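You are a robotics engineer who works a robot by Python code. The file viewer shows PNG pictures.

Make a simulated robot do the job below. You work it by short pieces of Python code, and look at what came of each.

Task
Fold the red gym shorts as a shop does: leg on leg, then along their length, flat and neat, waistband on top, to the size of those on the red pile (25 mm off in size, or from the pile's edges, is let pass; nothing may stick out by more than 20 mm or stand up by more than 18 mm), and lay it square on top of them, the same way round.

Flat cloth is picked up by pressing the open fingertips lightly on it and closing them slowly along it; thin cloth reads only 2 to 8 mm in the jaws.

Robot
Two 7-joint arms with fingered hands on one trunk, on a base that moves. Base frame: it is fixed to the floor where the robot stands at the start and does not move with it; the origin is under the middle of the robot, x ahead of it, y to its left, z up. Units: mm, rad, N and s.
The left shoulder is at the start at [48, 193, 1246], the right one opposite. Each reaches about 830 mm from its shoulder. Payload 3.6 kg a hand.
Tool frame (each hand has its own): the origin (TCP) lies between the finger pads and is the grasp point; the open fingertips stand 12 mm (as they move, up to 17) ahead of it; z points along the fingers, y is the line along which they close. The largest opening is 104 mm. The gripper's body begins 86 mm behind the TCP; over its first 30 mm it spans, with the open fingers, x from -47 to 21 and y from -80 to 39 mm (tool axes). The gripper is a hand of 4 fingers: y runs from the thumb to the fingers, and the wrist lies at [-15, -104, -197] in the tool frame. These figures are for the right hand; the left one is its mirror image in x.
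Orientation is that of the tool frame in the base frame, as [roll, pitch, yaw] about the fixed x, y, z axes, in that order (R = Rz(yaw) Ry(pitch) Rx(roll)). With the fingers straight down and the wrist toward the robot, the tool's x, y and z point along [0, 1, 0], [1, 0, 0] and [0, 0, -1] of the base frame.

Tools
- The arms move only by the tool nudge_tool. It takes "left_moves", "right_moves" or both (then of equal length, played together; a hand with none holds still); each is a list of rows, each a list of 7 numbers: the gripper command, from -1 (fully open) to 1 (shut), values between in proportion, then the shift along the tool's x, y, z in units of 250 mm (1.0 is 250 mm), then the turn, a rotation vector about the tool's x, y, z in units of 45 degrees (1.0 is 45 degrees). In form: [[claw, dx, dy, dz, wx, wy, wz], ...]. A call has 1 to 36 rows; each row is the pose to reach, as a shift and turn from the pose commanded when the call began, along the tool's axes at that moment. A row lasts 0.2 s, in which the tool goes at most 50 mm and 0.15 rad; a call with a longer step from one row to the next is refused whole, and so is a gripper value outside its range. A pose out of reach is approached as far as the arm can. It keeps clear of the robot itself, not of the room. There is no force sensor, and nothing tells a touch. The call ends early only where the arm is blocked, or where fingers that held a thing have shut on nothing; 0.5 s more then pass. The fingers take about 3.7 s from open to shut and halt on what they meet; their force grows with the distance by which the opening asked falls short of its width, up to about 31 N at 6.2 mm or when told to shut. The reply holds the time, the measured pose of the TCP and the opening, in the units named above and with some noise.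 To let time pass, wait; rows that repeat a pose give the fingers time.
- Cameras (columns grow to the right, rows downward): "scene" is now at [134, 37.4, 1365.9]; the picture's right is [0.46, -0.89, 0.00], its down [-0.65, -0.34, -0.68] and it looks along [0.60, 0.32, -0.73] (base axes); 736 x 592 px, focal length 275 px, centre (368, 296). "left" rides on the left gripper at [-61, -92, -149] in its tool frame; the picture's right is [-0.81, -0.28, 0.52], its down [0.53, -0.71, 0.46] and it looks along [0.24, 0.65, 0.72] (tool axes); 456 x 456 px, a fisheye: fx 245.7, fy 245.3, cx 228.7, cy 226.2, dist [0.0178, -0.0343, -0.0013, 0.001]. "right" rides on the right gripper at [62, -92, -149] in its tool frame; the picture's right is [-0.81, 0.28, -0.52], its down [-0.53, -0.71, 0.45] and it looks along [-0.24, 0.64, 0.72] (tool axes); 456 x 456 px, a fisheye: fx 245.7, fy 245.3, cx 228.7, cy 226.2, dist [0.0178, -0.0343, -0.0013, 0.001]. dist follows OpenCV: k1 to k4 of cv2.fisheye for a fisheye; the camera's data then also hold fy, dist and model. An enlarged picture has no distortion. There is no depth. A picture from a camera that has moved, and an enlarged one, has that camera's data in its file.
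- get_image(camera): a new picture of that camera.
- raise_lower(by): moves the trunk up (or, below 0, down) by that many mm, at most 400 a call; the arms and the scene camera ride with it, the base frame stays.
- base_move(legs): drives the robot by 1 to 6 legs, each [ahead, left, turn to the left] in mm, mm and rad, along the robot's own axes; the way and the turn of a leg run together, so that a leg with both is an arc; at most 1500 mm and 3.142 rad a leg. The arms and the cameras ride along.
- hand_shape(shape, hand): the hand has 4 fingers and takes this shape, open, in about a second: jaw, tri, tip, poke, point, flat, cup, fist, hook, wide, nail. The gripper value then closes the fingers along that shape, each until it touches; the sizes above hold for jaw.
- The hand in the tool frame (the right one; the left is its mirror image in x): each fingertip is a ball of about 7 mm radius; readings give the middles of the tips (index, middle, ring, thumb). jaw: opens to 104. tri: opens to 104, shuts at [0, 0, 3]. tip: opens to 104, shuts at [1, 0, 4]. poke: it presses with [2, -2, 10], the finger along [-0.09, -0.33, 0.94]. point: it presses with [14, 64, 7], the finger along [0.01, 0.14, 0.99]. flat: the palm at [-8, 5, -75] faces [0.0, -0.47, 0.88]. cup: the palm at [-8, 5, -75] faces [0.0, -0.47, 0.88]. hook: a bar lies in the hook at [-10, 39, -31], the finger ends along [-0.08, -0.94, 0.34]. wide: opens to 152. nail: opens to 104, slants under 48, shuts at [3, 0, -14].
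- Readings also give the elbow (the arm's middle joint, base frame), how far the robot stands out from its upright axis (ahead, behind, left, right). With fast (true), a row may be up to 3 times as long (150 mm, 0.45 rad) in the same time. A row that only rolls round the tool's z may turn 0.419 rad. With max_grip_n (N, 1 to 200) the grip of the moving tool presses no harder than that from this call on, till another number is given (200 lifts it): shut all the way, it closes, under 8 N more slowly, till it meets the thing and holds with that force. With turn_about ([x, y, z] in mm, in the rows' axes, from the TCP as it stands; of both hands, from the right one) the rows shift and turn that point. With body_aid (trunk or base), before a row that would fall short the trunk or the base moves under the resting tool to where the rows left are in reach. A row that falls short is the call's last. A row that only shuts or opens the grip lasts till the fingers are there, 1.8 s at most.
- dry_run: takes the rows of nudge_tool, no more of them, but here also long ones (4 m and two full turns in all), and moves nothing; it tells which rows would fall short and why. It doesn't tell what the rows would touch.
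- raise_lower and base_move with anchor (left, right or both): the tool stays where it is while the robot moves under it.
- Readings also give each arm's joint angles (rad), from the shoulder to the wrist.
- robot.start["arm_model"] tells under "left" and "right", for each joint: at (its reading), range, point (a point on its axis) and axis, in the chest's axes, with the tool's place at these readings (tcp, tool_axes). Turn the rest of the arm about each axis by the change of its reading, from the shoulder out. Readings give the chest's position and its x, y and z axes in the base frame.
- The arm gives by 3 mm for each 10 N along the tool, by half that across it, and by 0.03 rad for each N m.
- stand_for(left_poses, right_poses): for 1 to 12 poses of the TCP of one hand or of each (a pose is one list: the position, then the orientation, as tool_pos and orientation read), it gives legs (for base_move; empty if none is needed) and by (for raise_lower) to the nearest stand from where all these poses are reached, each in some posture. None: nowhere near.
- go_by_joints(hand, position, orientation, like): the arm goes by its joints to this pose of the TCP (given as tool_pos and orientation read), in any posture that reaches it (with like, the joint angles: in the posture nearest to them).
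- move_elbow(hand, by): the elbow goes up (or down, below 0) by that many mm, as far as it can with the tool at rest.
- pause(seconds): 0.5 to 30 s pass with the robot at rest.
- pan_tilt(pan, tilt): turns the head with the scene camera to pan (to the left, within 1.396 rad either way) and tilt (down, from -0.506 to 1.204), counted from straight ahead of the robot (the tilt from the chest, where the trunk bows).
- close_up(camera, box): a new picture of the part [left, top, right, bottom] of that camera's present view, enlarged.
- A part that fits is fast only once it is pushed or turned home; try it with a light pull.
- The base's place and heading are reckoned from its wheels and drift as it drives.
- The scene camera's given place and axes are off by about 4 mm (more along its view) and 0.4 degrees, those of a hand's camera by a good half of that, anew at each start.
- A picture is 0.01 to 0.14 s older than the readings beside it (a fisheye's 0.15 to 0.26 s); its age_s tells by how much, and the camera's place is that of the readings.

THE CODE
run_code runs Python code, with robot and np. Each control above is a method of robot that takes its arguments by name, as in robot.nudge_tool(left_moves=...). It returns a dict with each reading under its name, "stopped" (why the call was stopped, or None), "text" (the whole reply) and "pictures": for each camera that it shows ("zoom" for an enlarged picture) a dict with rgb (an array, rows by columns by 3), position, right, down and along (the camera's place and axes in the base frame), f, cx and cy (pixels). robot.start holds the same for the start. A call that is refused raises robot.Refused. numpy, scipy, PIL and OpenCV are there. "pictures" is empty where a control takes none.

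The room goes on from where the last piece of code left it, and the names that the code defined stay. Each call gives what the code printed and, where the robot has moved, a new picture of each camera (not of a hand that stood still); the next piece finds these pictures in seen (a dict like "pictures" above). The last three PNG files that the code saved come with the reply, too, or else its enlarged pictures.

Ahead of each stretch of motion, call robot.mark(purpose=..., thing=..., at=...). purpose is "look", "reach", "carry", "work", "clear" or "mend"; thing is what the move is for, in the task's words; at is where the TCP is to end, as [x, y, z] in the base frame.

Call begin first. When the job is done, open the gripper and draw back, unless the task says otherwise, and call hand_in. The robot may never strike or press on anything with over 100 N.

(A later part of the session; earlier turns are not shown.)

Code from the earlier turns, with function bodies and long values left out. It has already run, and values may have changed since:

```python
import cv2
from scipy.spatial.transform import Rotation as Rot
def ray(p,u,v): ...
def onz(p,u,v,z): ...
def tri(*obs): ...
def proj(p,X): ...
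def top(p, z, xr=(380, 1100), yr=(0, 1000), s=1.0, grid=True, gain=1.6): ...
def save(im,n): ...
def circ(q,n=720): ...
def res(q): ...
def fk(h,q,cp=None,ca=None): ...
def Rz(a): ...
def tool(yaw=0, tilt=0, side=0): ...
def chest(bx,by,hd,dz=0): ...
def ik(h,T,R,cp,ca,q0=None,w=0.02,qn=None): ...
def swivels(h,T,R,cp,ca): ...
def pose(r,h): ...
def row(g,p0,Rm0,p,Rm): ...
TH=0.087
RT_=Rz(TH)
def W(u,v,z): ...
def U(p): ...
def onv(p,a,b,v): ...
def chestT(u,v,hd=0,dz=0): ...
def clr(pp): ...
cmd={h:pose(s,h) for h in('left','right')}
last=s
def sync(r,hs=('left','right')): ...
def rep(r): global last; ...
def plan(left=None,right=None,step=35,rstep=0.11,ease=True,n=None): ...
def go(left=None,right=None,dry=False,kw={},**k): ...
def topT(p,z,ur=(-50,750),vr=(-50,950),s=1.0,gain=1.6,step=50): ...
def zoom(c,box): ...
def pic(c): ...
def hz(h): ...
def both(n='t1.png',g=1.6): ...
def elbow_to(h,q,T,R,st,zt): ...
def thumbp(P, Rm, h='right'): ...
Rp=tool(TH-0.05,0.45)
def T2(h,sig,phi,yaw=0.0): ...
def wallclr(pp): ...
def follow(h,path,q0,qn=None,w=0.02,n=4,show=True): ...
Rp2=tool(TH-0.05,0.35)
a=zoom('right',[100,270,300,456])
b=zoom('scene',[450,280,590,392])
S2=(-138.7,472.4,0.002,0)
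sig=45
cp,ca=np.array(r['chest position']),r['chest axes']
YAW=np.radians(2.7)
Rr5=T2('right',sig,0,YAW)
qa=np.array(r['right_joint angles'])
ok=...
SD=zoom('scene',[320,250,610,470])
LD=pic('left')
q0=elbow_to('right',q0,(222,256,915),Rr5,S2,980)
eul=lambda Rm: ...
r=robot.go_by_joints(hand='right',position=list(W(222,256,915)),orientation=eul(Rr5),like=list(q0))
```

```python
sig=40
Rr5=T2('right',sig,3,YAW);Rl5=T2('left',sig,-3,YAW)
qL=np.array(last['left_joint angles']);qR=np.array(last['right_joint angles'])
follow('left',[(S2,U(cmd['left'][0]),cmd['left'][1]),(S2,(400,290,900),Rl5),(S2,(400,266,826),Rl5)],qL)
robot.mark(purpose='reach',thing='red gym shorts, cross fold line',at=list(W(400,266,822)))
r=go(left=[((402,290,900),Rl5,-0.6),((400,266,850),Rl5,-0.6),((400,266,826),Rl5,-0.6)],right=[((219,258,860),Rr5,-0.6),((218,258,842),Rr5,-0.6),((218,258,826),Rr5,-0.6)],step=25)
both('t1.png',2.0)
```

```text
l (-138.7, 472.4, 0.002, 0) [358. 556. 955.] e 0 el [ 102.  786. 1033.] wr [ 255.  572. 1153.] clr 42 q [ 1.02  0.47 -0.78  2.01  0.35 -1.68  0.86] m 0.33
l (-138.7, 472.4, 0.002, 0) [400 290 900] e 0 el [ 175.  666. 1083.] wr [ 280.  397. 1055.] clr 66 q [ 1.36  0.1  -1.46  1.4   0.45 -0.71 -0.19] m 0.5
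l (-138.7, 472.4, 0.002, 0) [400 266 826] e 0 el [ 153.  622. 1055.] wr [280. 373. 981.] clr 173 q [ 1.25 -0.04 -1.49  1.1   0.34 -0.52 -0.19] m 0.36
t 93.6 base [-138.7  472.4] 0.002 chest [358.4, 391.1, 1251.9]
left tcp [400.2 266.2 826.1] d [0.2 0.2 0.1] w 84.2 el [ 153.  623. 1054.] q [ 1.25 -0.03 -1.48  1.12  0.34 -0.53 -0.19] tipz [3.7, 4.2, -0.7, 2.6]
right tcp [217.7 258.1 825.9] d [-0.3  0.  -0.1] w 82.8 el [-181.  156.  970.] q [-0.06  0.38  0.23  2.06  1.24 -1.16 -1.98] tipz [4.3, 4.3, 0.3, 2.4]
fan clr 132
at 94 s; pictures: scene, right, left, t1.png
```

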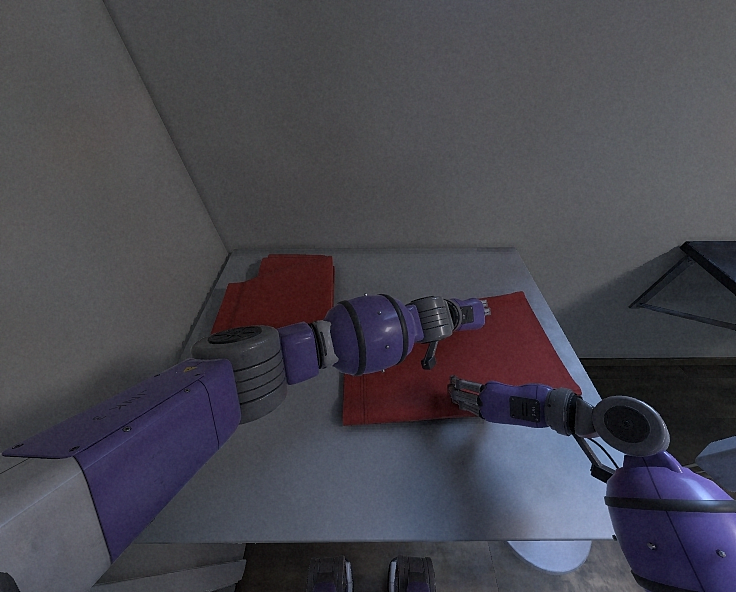

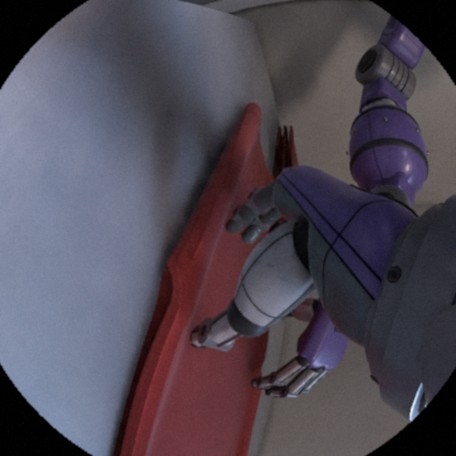

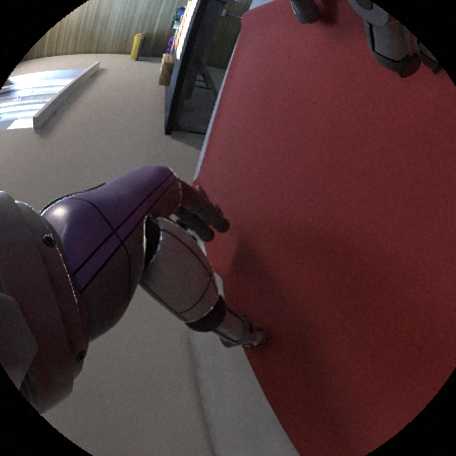

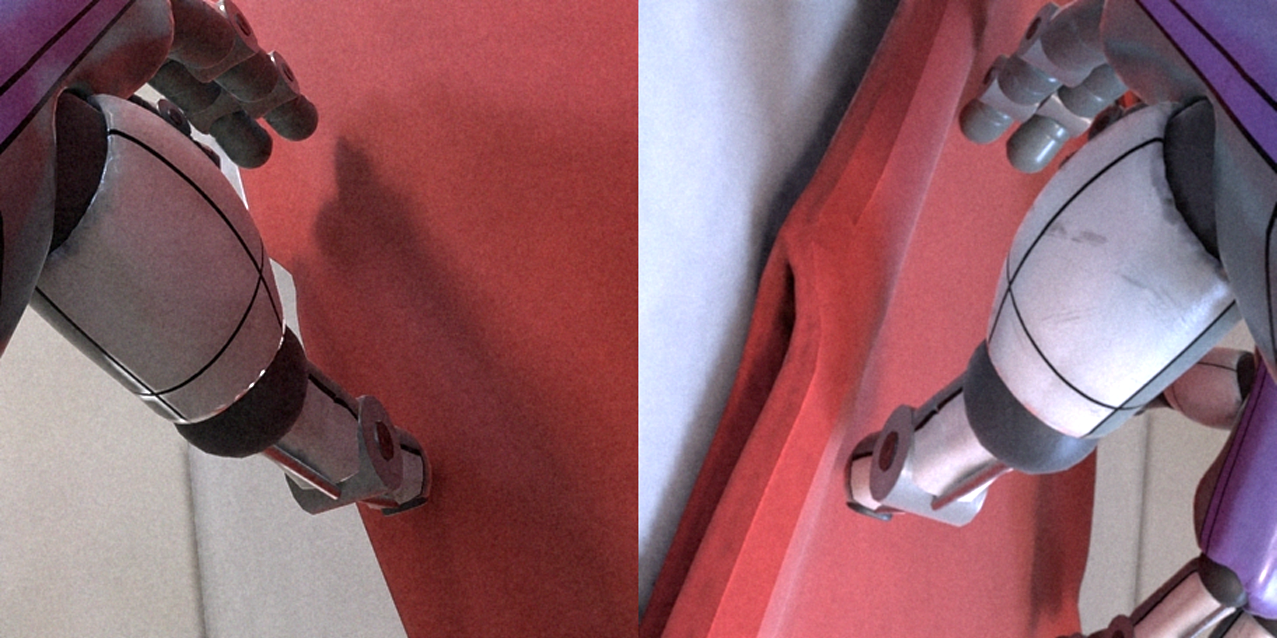

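```python
SP2=zoom('scene',[200,240,350,360]);save(topT(SP2,848,ur=(260,660),vr=(520,880),s=2,gain=2.4,step=20),'t2.png')
r=go(left=[((400,266,813),Rl5,-0.6)],right=[((218,258,813),Rr5,-0.6)],step=5,ease=False)
for h in('left','right'):
    p,Rm=pose(r,h);print(h,[U(p+Rm@np.array(t)) for t in r[h+'_fingertips']])
both('t1.png',2.0)
```

```text
t 94.7 base [-138.8  472.4] 0.002 chest [357.6, 391.4, 1252.0]
left tcp [400.1 265.8 815.3] d [ 0.1 -0.2  2.3] w 84.2 el [ 149.  618. 1050.] q [ 1.24 -0.05 -1.48  1.07  0.32 -0.5  -0.19] tipz [3.7, 4.2, -0.7, 3.7]
right tcp [217.6 258.2 815. ] d [-0.5  0.1  2. ] w 82.8 el [-182.  158.  969.] q [-0.06  0.37  0.22  2.03  1.25 -1.14 -2.02] tipz [4.3, 4.3, 0.3, 2.7]
fan clr 135
left [array([400.4, 218. , 811.2]), array([413.4, 217.5, 821.6]), array([422.9, 218. , 836. ]), array([401. , 316.4, 810.6])]
right [array([213.9, 306.8, 810.6]), array([226.3, 307.9, 821.2]), array([237.2, 307.2, 835.6]), array([222.3, 208.6, 811. ])]
at 95 s; pictures: scene, right, left, t2.png, t1.png
```

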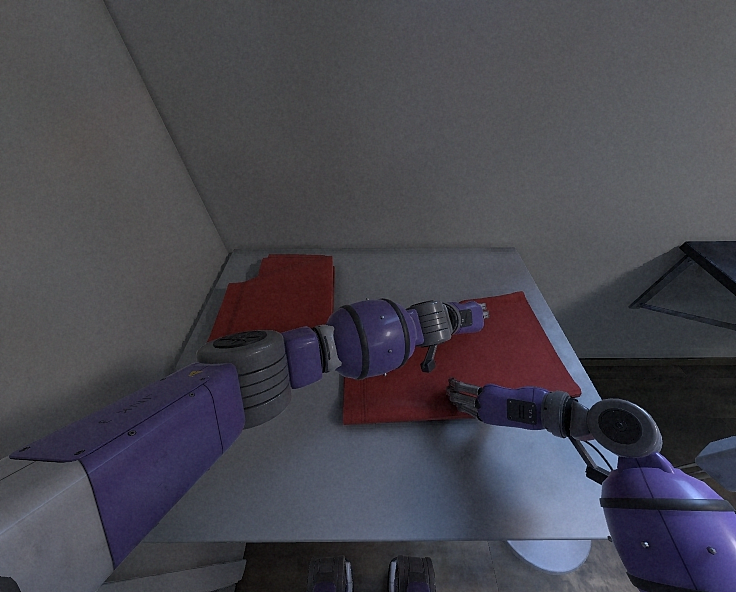

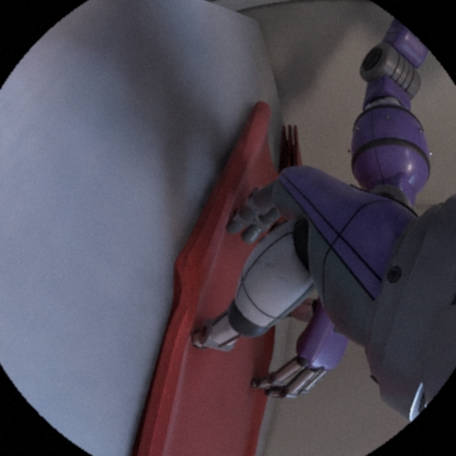

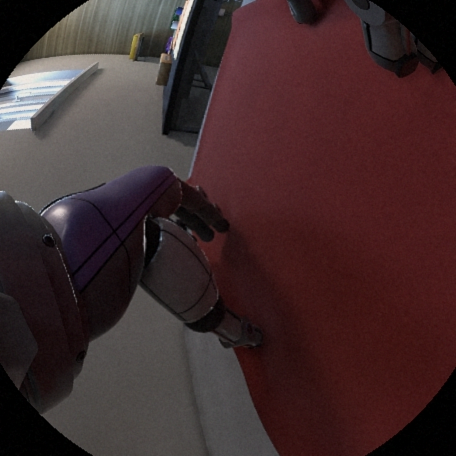

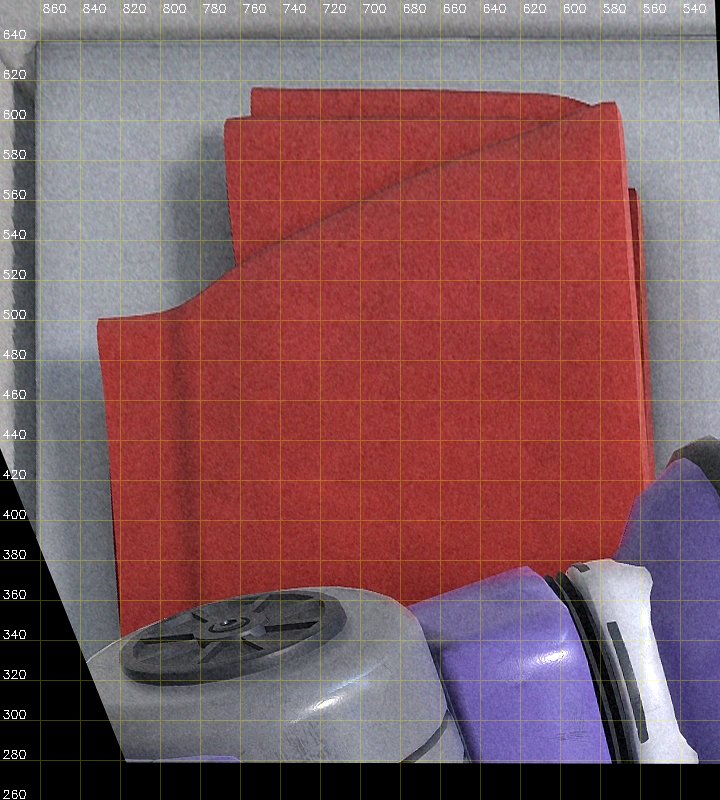

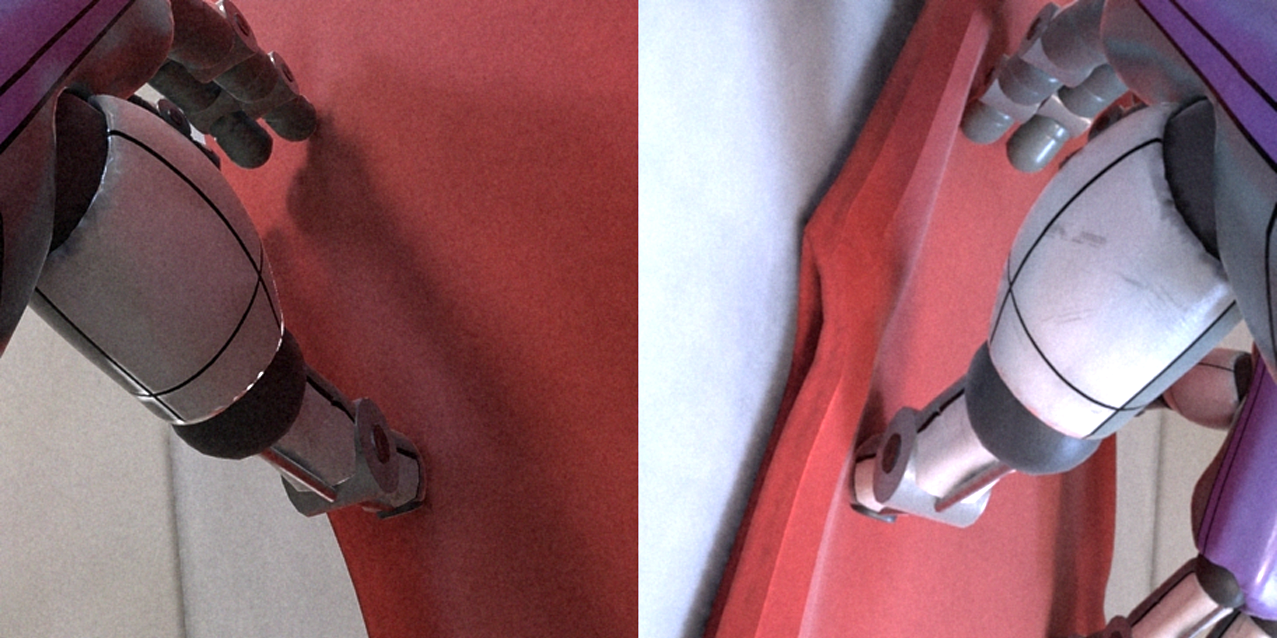

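```python
Rr6=T2('right',sig,1.5,YAW);Rl6=T2('left',sig,-1.5,YAW)
Rr7=T2('right',sig,4,YAW);Rl7=T2('left',sig,-4,YAW)
robot.mark(purpose='work',thing='red gym shorts, fold along their length',at=list(W(400,266,814)))
mv,end=plan(left=[((400,266,813),Rl6,-0.6),((400,266,813),Rl6,-0.1),((400,266,813.5),Rl7,0.7),((400,266,813.5),Rl7,1)],right=[((218,258,813),Rr6,-0.6),((218,258,813),Rr6,-0.1),((218,258,813.5),Rr7,0.7),((218,258,813.5),Rr7,1)],rstep=0.02,ease=False)
print(len(mv['left_moves']))
r=go(left=[((400,266,813),Rl6,-0.6),((400,266,813),Rl6,-0.1),((400,266,813.5),Rl7,0.7),((400,266,813.5),Rl7,1)],right=[((218,258,813),Rr6,-0.6),((218,258,813),Rr6,-0.1),((218,258,813.5),Rr7,0.7),((218,258,813.5),Rr7,1)],rstep=0.02,ease=False)
for h in('left','right'):
    p,Rm=pose(r,h);print(h,[U(p+Rm@np.array(t)) for t in r[h+'_fingertips']])
both('t1.png',2.0)
SE=zoom('scene',[320,250,610,470]);save(np.clip(SE['rgb']*1.8,0,255).astype('u1'),'t2.png')
```

```text
16
t 99.9 base [-138.7  472.4] 0.002 chest [357.2, 391.6, 1252.7]
left tcp [400.2 265.4 816.5] d [ 0.2 -0.6  3. ] w 9.0 el [ 149.  620. 1049.] q [ 1.23 -0.04 -1.48  1.07  0.32 -0.47 -0.19] tipz [4.7, 4.0, 0.9, -1.2]
right tcp [218.1 259.  817.5] d [0. 1. 4.] w 8.5 el [-181.  161.  968.] q [-0.05  0.36  0.23  2.02  1.27 -1.16 -2.03] tipz [3.6, 4.0, 0.4, 0.7]
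fan clr 136
left [array([398.6, 252.2, 809.5]), array([411.9, 253.6, 821.7]), array([421.6, 259.8, 833.8]), array([398.8, 267.8, 816.9])]
right [array([214.8, 271.1, 811.3]), array([228.5, 271.5, 822.5]), array([239.8, 266.2, 836.1]), array([217.3, 254.3, 815.3])]
at 101 s; pictures: scene, right, left, t1.png, t2.png
```

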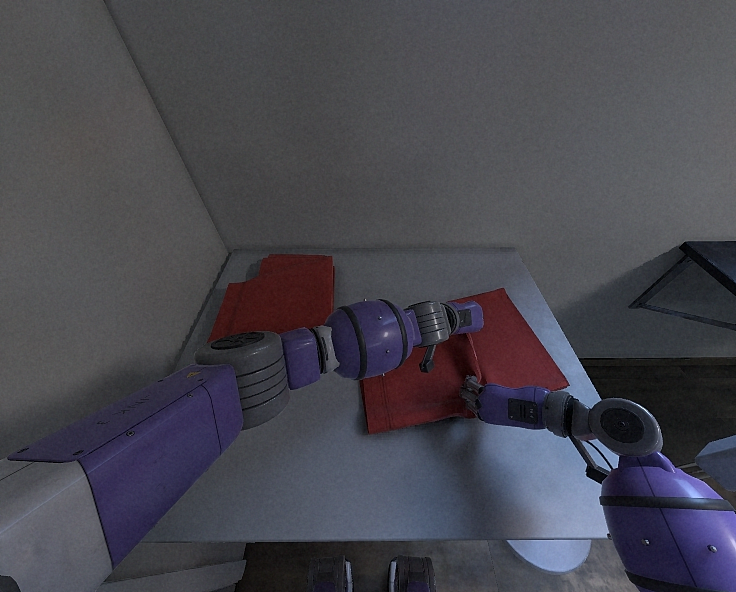

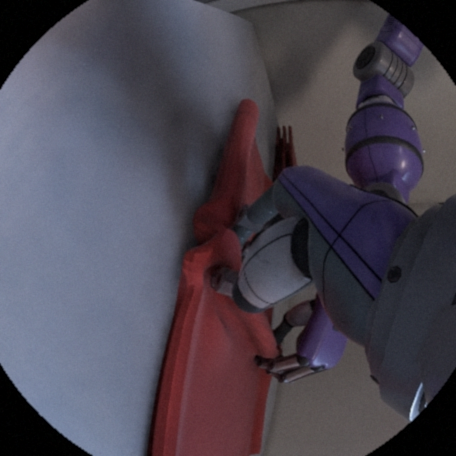

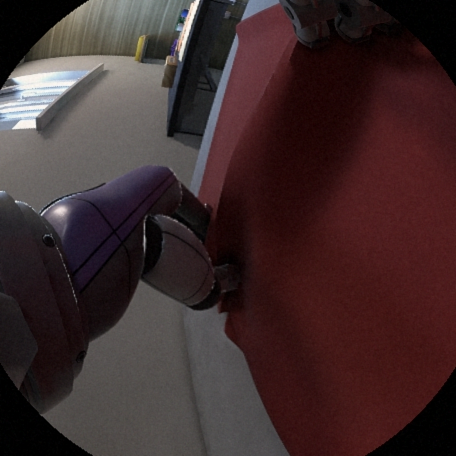

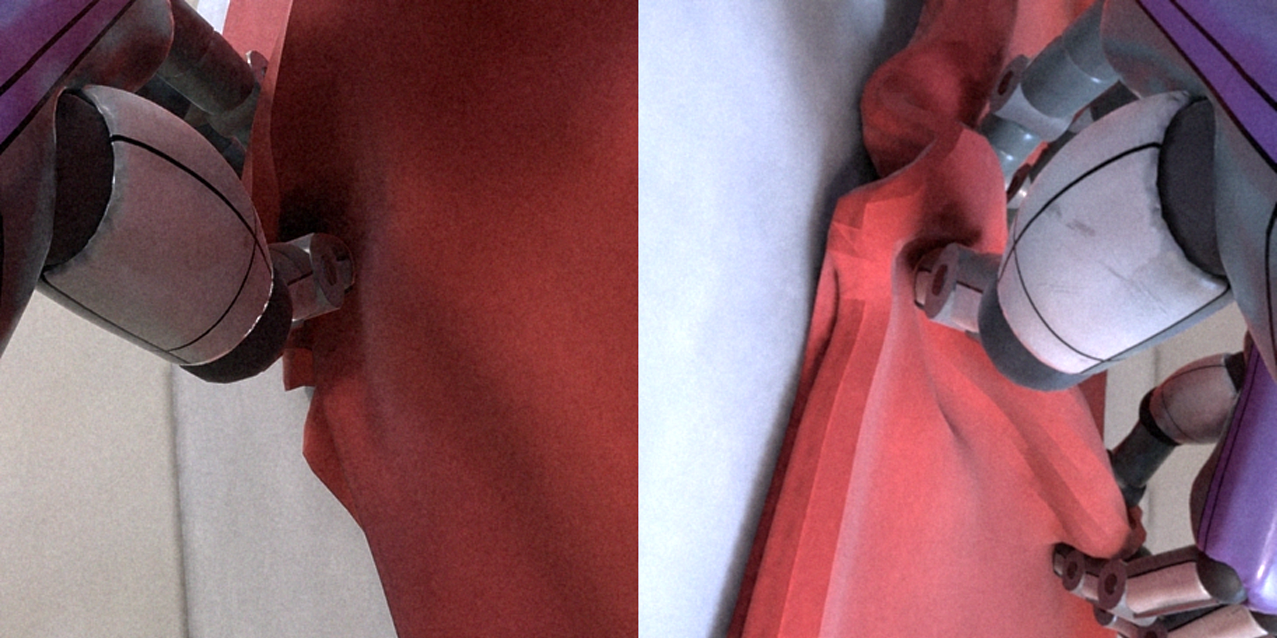

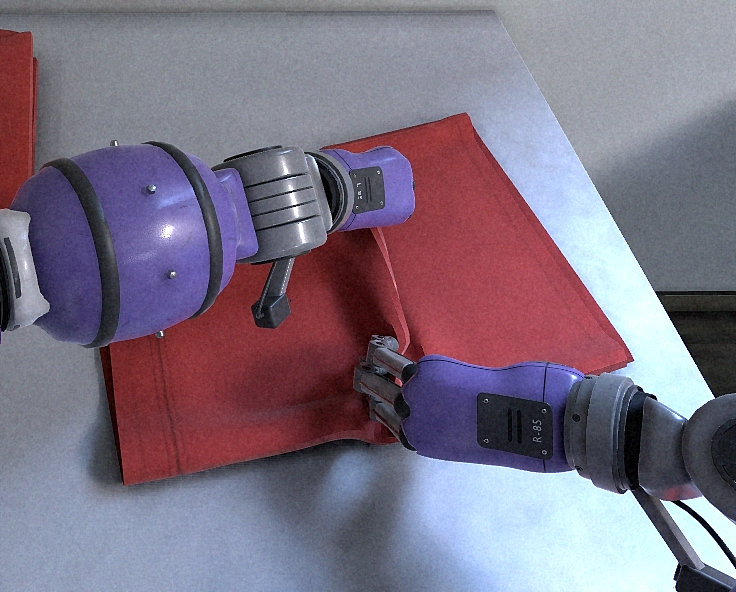

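```python
save(topT(SE,810,ur=(100,540),vr=(-20,600),s=1.7,step=20,gain=1.9),'t1.png')
a=zoom('right',[130,80,330,330]);b=zoom('right',[130,260,350,456])
save(np.clip(cv2.resize(np.hstack([a['rgb'],b['rgb']]),None,fx=1.6,fy=1.6,interpolation=cv2.INTER_CUBIC)*1.9,0,255).astype('u1'),'t2.png')
save(topT(pic('left'),810,ur=(100,540),vr=(-20,600),s=1.7,step=20,gain=2.2),'t3.png')
```

```text
at 101 s; pictures: t1.png, t2.png, t3.png
```

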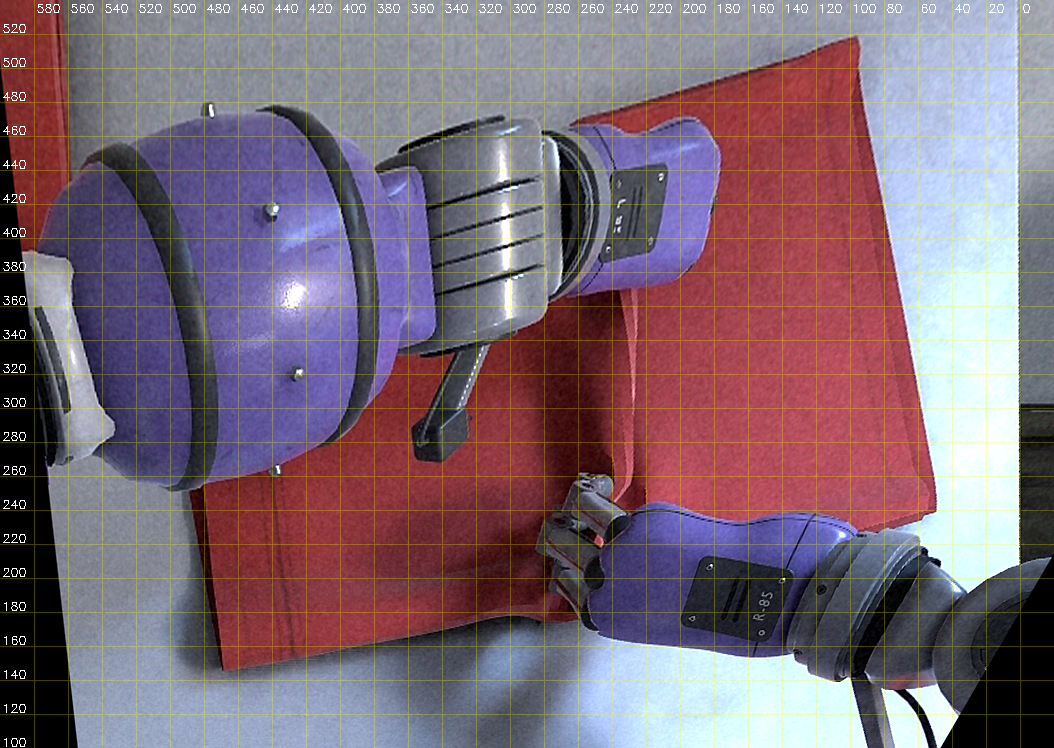

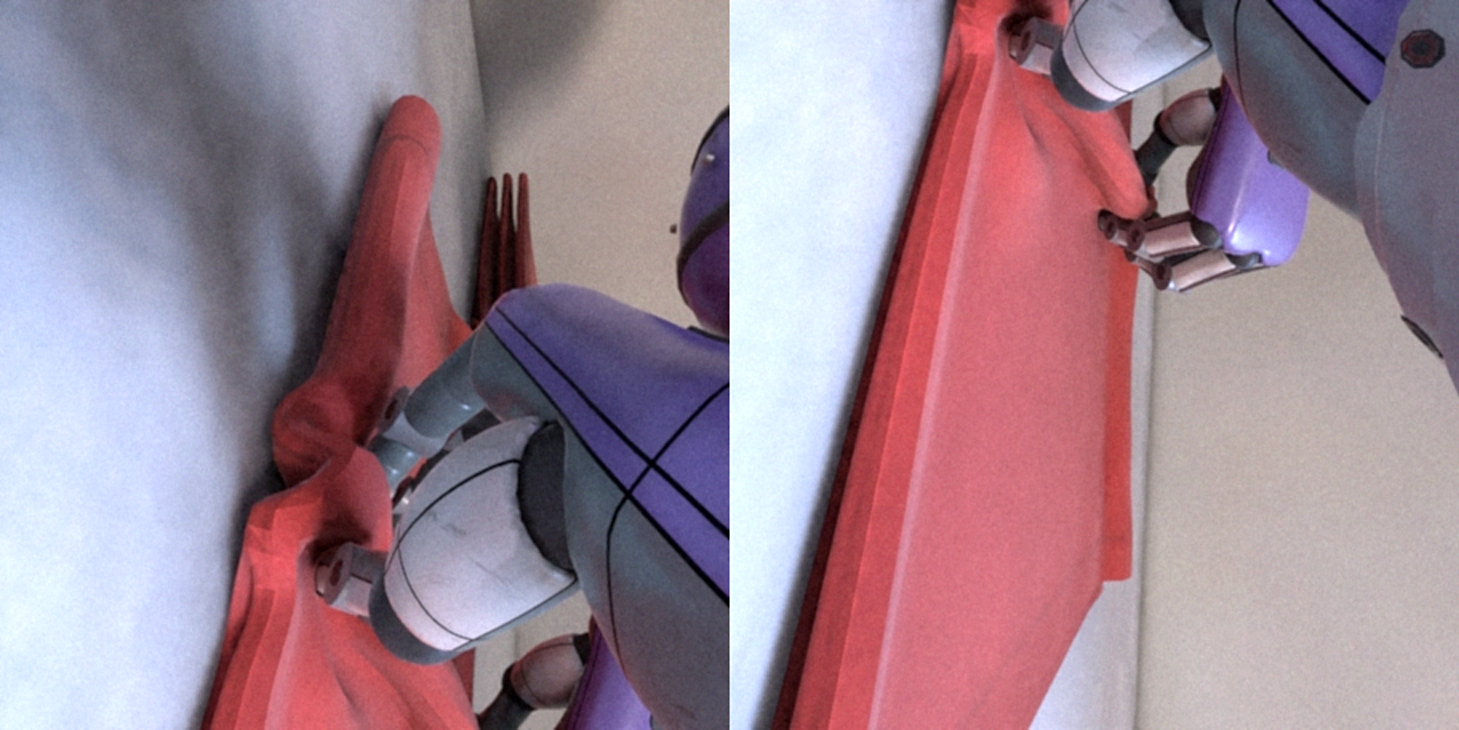

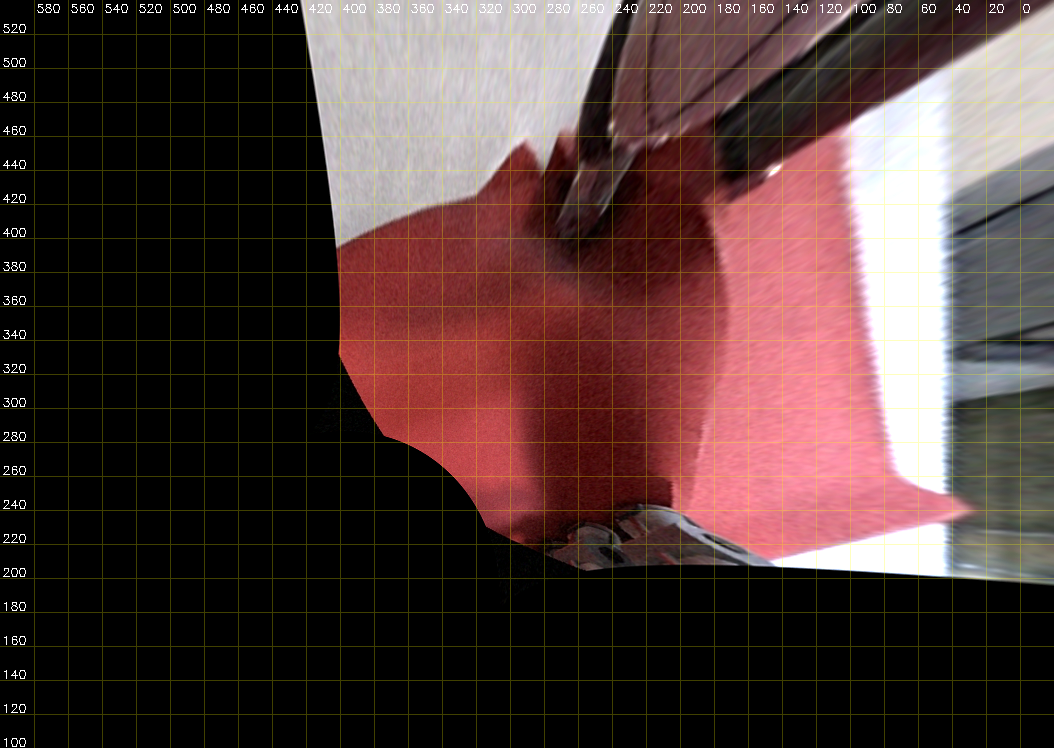

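```python
def tipl(h,w,which):
    sx=6 if h=='right' else -6
    return np.array([sx,max(12.5,w/2+7.5),4.]) if which=='i' else np.array([0,-(w/2+7.5),2.8 if w>16 else 1.2])
def tcp_for(h,Rm,w,which,P): return np.array(P,float)-RT_.T@Rm@tipl(h,w,which)
gw=lambda w:1-2*w/104
IDX={'left':np.array([398.6,252.2,809.0]),'right':np.array([214.8,271.1,809.5])}
sg={'left':-1,'right':1};WO={'left':32,'right':36}
wp={}
for h in IDX:
    Rm=T2(h,sig,sg[h]*1,YAW)
    wp[h]=[(tuple(tcp_for(h,Rm,w,'i',IDX[h])),Rm,gw(w)) for w in (10,20,WO[h])]
    print(h,[np.round(x[0],1) for x in wp[h]],U(cmd[h][0]))
robot.mark(purpose='mend',thing='red gym shorts, square the fold line',at=list(W(400,266,814)))
r=go(left=wp['left'],right=wp['right'],ease=False,step=6,rstep=0.04)
def tips(r):
    for h in('left','right'):
        p,Rm=pose(r,h);print(h,[U(p+Rm@np.array(t)) for t in r[h+'_fingertips']],r[h+'_fingertips'][0],r[h+'_fingertips'][3])
tips(r);both('t2.png',2.0)
SE=zoom('scene',[320,250,610,470]);save(topT(SE,810,ur=(100,540),vr=(-20,600),s=1.7,step=20,gain=1.9),'t1.png')
```

```text
left [array([400. , 264.9, 815.7]), array([399.8, 269.9, 815.6]), array([399.5, 275.9, 815.5])] [400.  266.  813.5]
right [array([217.4, 258.6, 816.2]), array([217.7, 253.6, 816.1]), array([218. , 245.6, 816. ])] [218.  258.  813.5]
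t 102.4 base [-138.7  472.4] 0.002 chest [357.8, 391.2, 1252.5]
left tcp [400.3 276.3 817. ] d [0.8 0.4 1.5] w 32.9 el [ 152.  626. 1053.] q [ 1.25 -0.02 -1.49  1.11  0.34 -0.53 -0.21] tipz [3.0, 3.2, 0.9, 3.2]
right tcp [217.8 246.1 817.4] d [-0.3  0.5  1.4] w 35.9 el [-181.  154.  972.] q [-0.06  0.39  0.24  2.03  1.24 -1.16 -2.02] tipz [4.2, 3.6, -0.2, 2.8]
fan clr 128
left [array([398.5, 250.5, 811.1]), array([411.6, 253.5, 821.9]), array([422.9, 253.8, 834.4]), array([402.4, 300. , 815.1])] [-6.4, 25.5, 3.0] [1.5, -23.6, 3.2]
right [array([214.4, 274. , 810.8]), array([227.1, 272. , 822.2]), array([238.1, 272.9, 836.5]), array([221.8, 221. , 815.5])] [6.2, 27.9, 4.2] [-1.2, -25.3, 2.8]
at 102 s; pictures: scene, right, left, t2.png, t1.png
```

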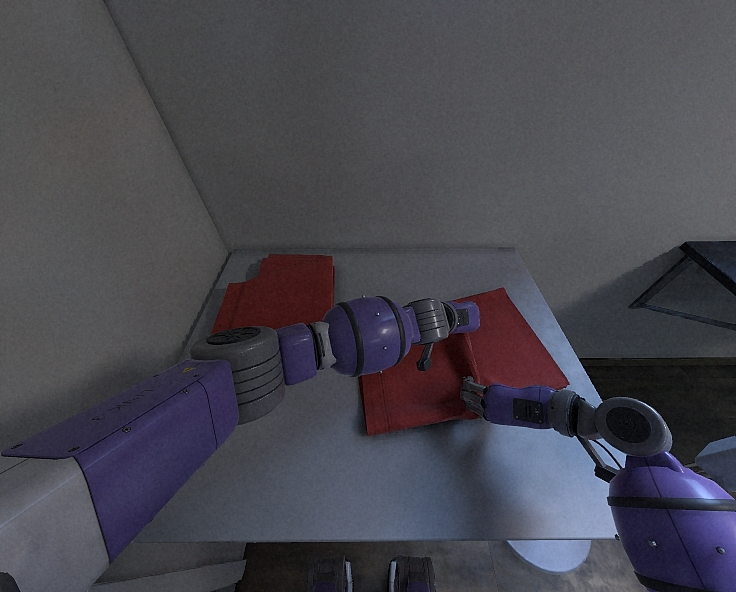

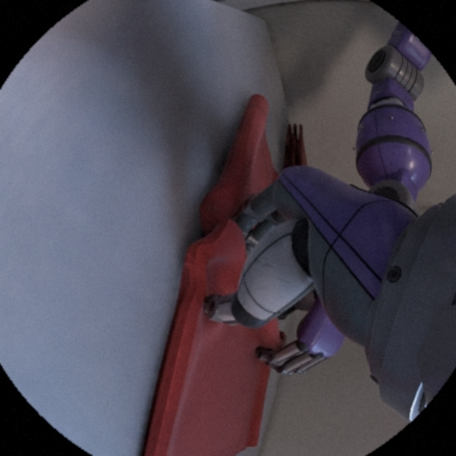

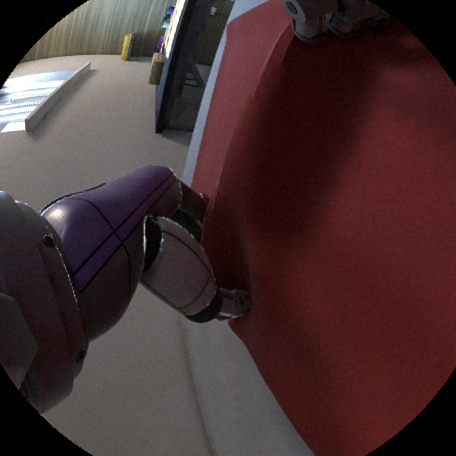

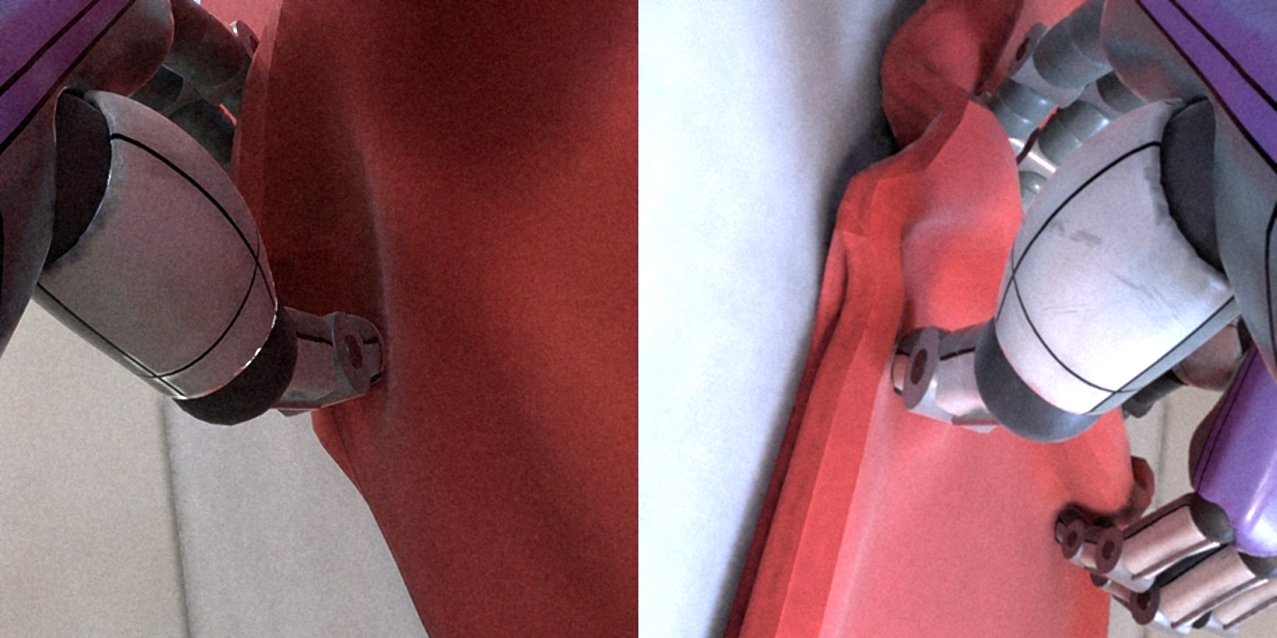

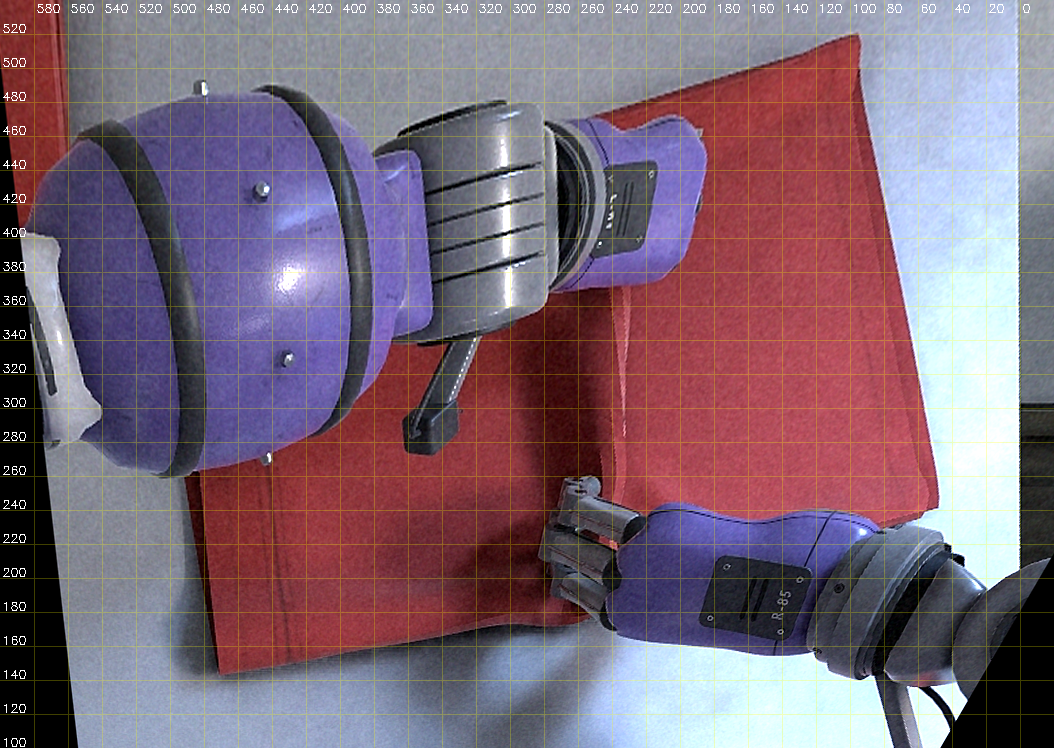

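```python
IV={'left':(398.6,250.5),'right':(214.4,274.0)}
wp={}
for h in IV:
    L=[]
    ws=[(33 if h=='right' else 32,7),(33 if h=='right' else 32,7.01),(26,8.5),(18,11),(11,16),(6,19),(0,19)]
    for w,ph in ws:
        Rm=T2(h,sig,sg[h]*ph,YAW)
        p=tcp_for(h,Rm,w,'i',[IV[h][0],IV[h][1],0])
        p[2]=tcp_for(h,Rm,max(w,9),'t',[0,0,809.0])[2]
        L.append((tuple(p),Rm,gw(w)))
        print(h,w,np.round(p,1),'idx z',round((p+RT_.T@Rm@tipl(h,w,'i'))[2],1))
    wp[h]=L
r=go(left=wp['left'],right=wp['right'],ease=False,step=4,rstep=0.04)
tips(r);both('t2.png',2.0)
SE=zoom('scene',[320,250,610,470]);save(topT(SE,810,ur=(100,540),vr=(-20,600),s=1.7,step=20,gain=1.9),'t1.png')
```

```text
left 32 [399.5 274.7 814. ] idx z 810.0
left 32 [399.5 274.7 814. ] idx z 810.0
left 26 [399.6 271.9 814.2] idx z 810.3
left 18 [399.8 268.1 814.3] idx z 810.6
left 11 [399.9 265.  813.5] idx z 810.4
left 6 [400.  264.7 813.8] idx z 811.3
left 0 [400.  264.7 813.8] idx z 811.3
right 33 [217.6 249.5 814.1] idx z 810.1
right 33 [217.6 249.5 814.1] idx z 810.1
right 26 [217.4 252.8 814.2] idx z 810.3
right 18 [217.2 256.6 814.3] idx z 810.6
right 11 [217.1 259.7 813.5] idx z 810.4
right 6 [217.1 260.  813.8] idx z 811.3
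right 0 [217.1 260.  813.8] idx z 811.3
t 105.3 base [-138.7  472.4] 0.002 chest [357.7, 391.3, 1252.6]
left tcp [400.1 264.5 815.4] d [ 0.1 -0.1  1.6] w 7.4 el [ 123.  639. 1019.] q [ 1.09  0.01 -1.33  1.06  0.2  -0.2  -0.14] tipz [4.5, 2.9, 0.0, -1.8]
right tcp [216.7 260.1 815. ] d [-0.4 -0.   1.2] w 9.7 el [-171.  164.  965.] q [-0.02  0.35  0.29  1.83  1.58 -1.22 -2.16] tipz [3.8, 4.3, 1.6, -0.6]
fan clr 127
left [array([399.4, 249.6, 813.1]), array([411.4, 256.9, 823.9]), array([421.4, 266.1, 834.1]), array([398.8, 266.1, 816.2])] [-5.6, 13.3, 4.5] [-0.1, -1.3, -1.8]
right [array([217.3, 274.8, 816. ]), array([227.2, 271.8, 822.8]), array([238.8, 264.4, 833.8]), array([216.8, 257.9, 815.1])] [1.4, 14.2, 3.8] [-0.5, -2.0, -0.6]
at 105 s; pictures: scene, right, left, t2.png, t1.png
```

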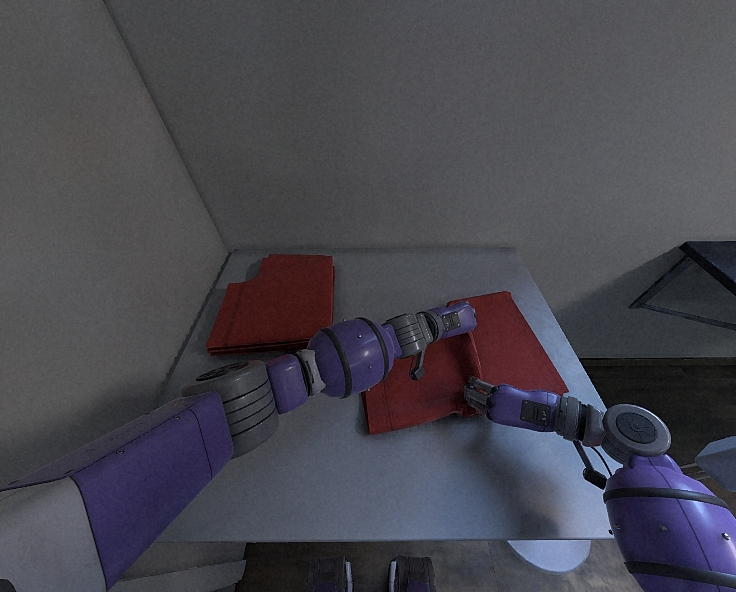

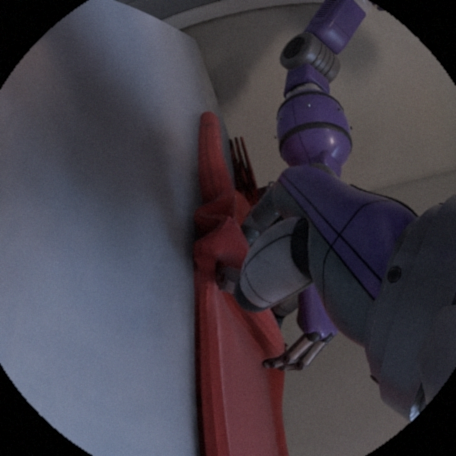

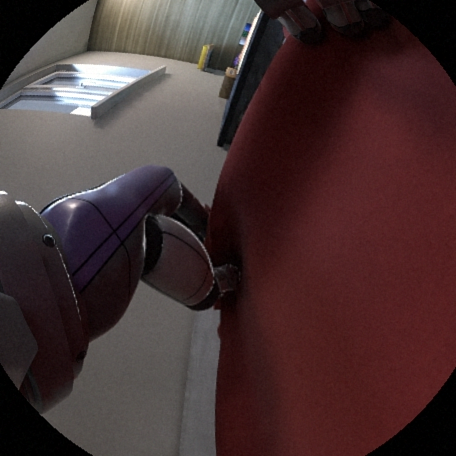

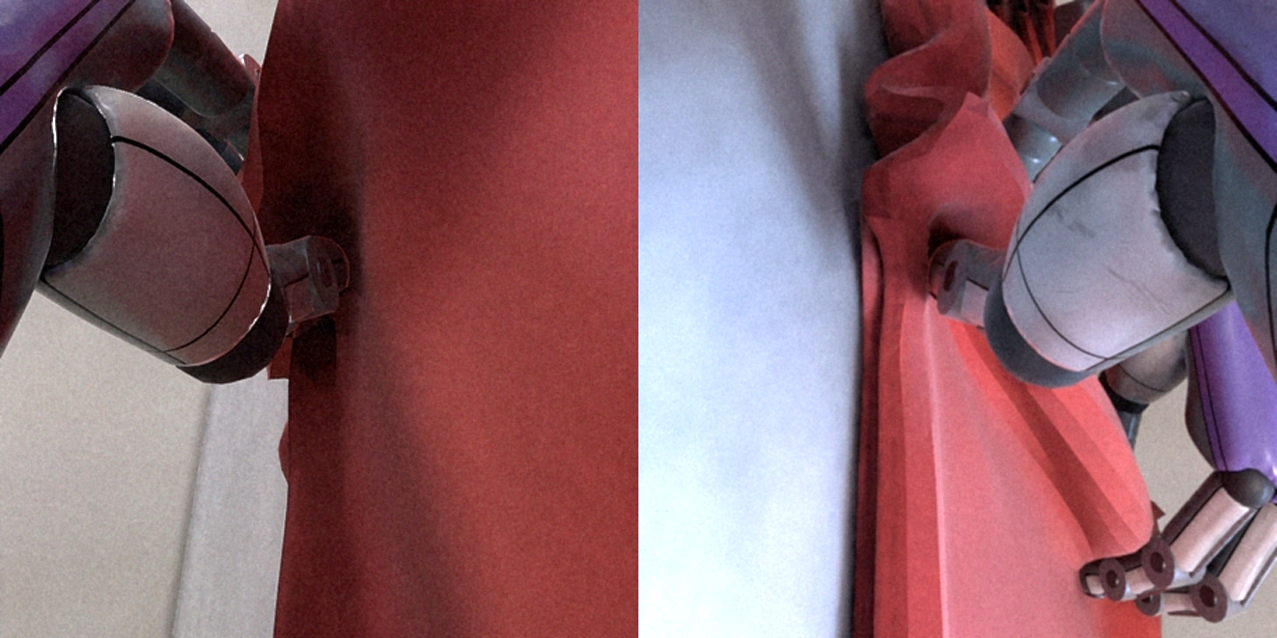

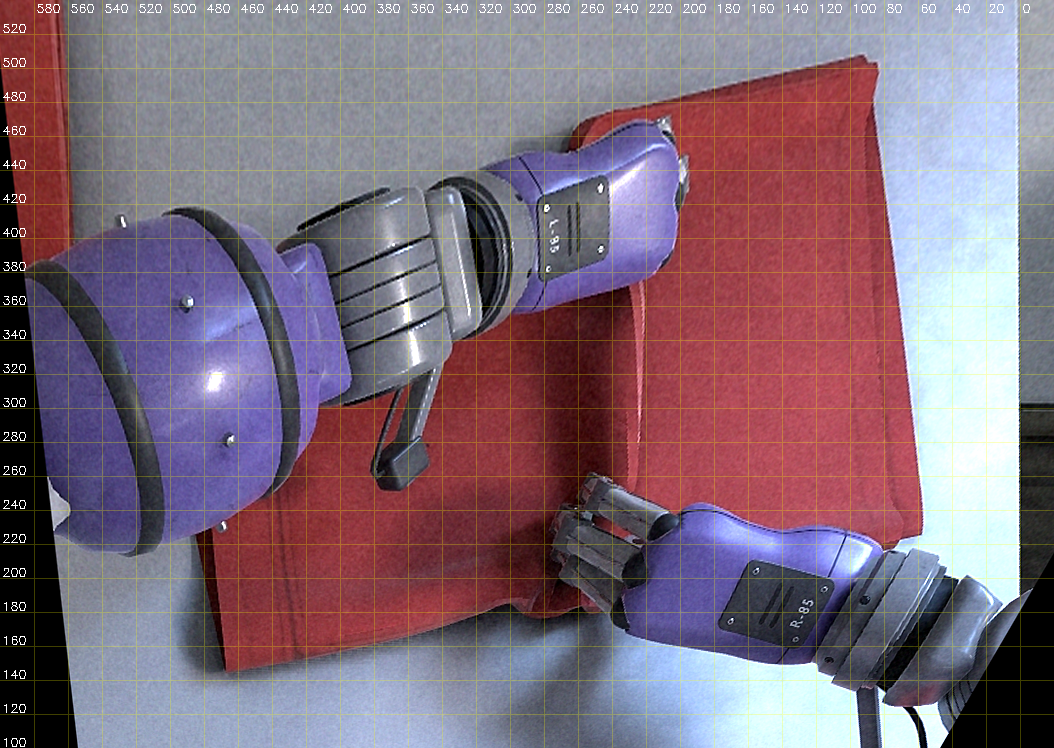

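```python
robot.mark(purpose='work',thing='red gym shorts, fold along their length',at=list(W(400,270,890)))
r=go(left=[((401,270,890),T2('left',sig,0,YAW),1)],right=[((217,261,890),T2('right',sig,5,YAW),1)],step=12,rstep=0.06)
tips(r)
a=zoom('right',[20,60,400,440]);b=zoom('left',[140,100,456,416])
save(np.clip(cv2.resize(np.hstack([b['rgb'],a['rgb']]),None,fx=1.6,fy=1.6,interpolation=cv2.INTER_CUBIC)*1.9,0,255).astype('u1'),'t2.png')
SE=zoom('scene',[320,250,610,470]);save(topT(SE,810,ur=(100,540),vr=(-20,600),s=1.7,step=20,gain=1.9),'t1.png')
```

```text
t 107.4 base [-138.7  472.4] 0.002 chest [358.4, 391.2, 1252.1]
left tcp [401.  270.1 890.6] d [-0.   0.1  0.6] w 3.0 el [ 177.  637. 1087.] q [ 1.39  0.01 -1.49  1.3   0.46 -0.73 -0.2 ] tipz [5.2, 4.1, 0.3, 0.5]
right tcp [217.1 261.1 890.2] d [0.1 0.1 0.2] w 8.5 el [-175.  135.  979.] q [-0.04  0.45  0.29  2.22  1.3  -1.23 -1.78] tipz [3.3, 4.6, 1.1, -0.1]
fan clr 114
left [array([398.9, 256.5, 881.5]), array([413.4, 260.9, 895.3]), array([422.1, 267.8, 907.9]), array([399.9, 272.6, 889.1])] [-7.9, 13.5, 5.2] [-1.7, -2.6, 0.5]
right [array([216. , 277.1, 887. ]), array([227.2, 274.7, 894.3]), array([238.9, 268.3, 907.9]), array([215.3, 259.3, 888.6])] [3.2, 15.7, 3.3] [2.4, -1.9, -0.1]
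at 108 s; pictures: scene, right, left, t2.png, t1.png
```

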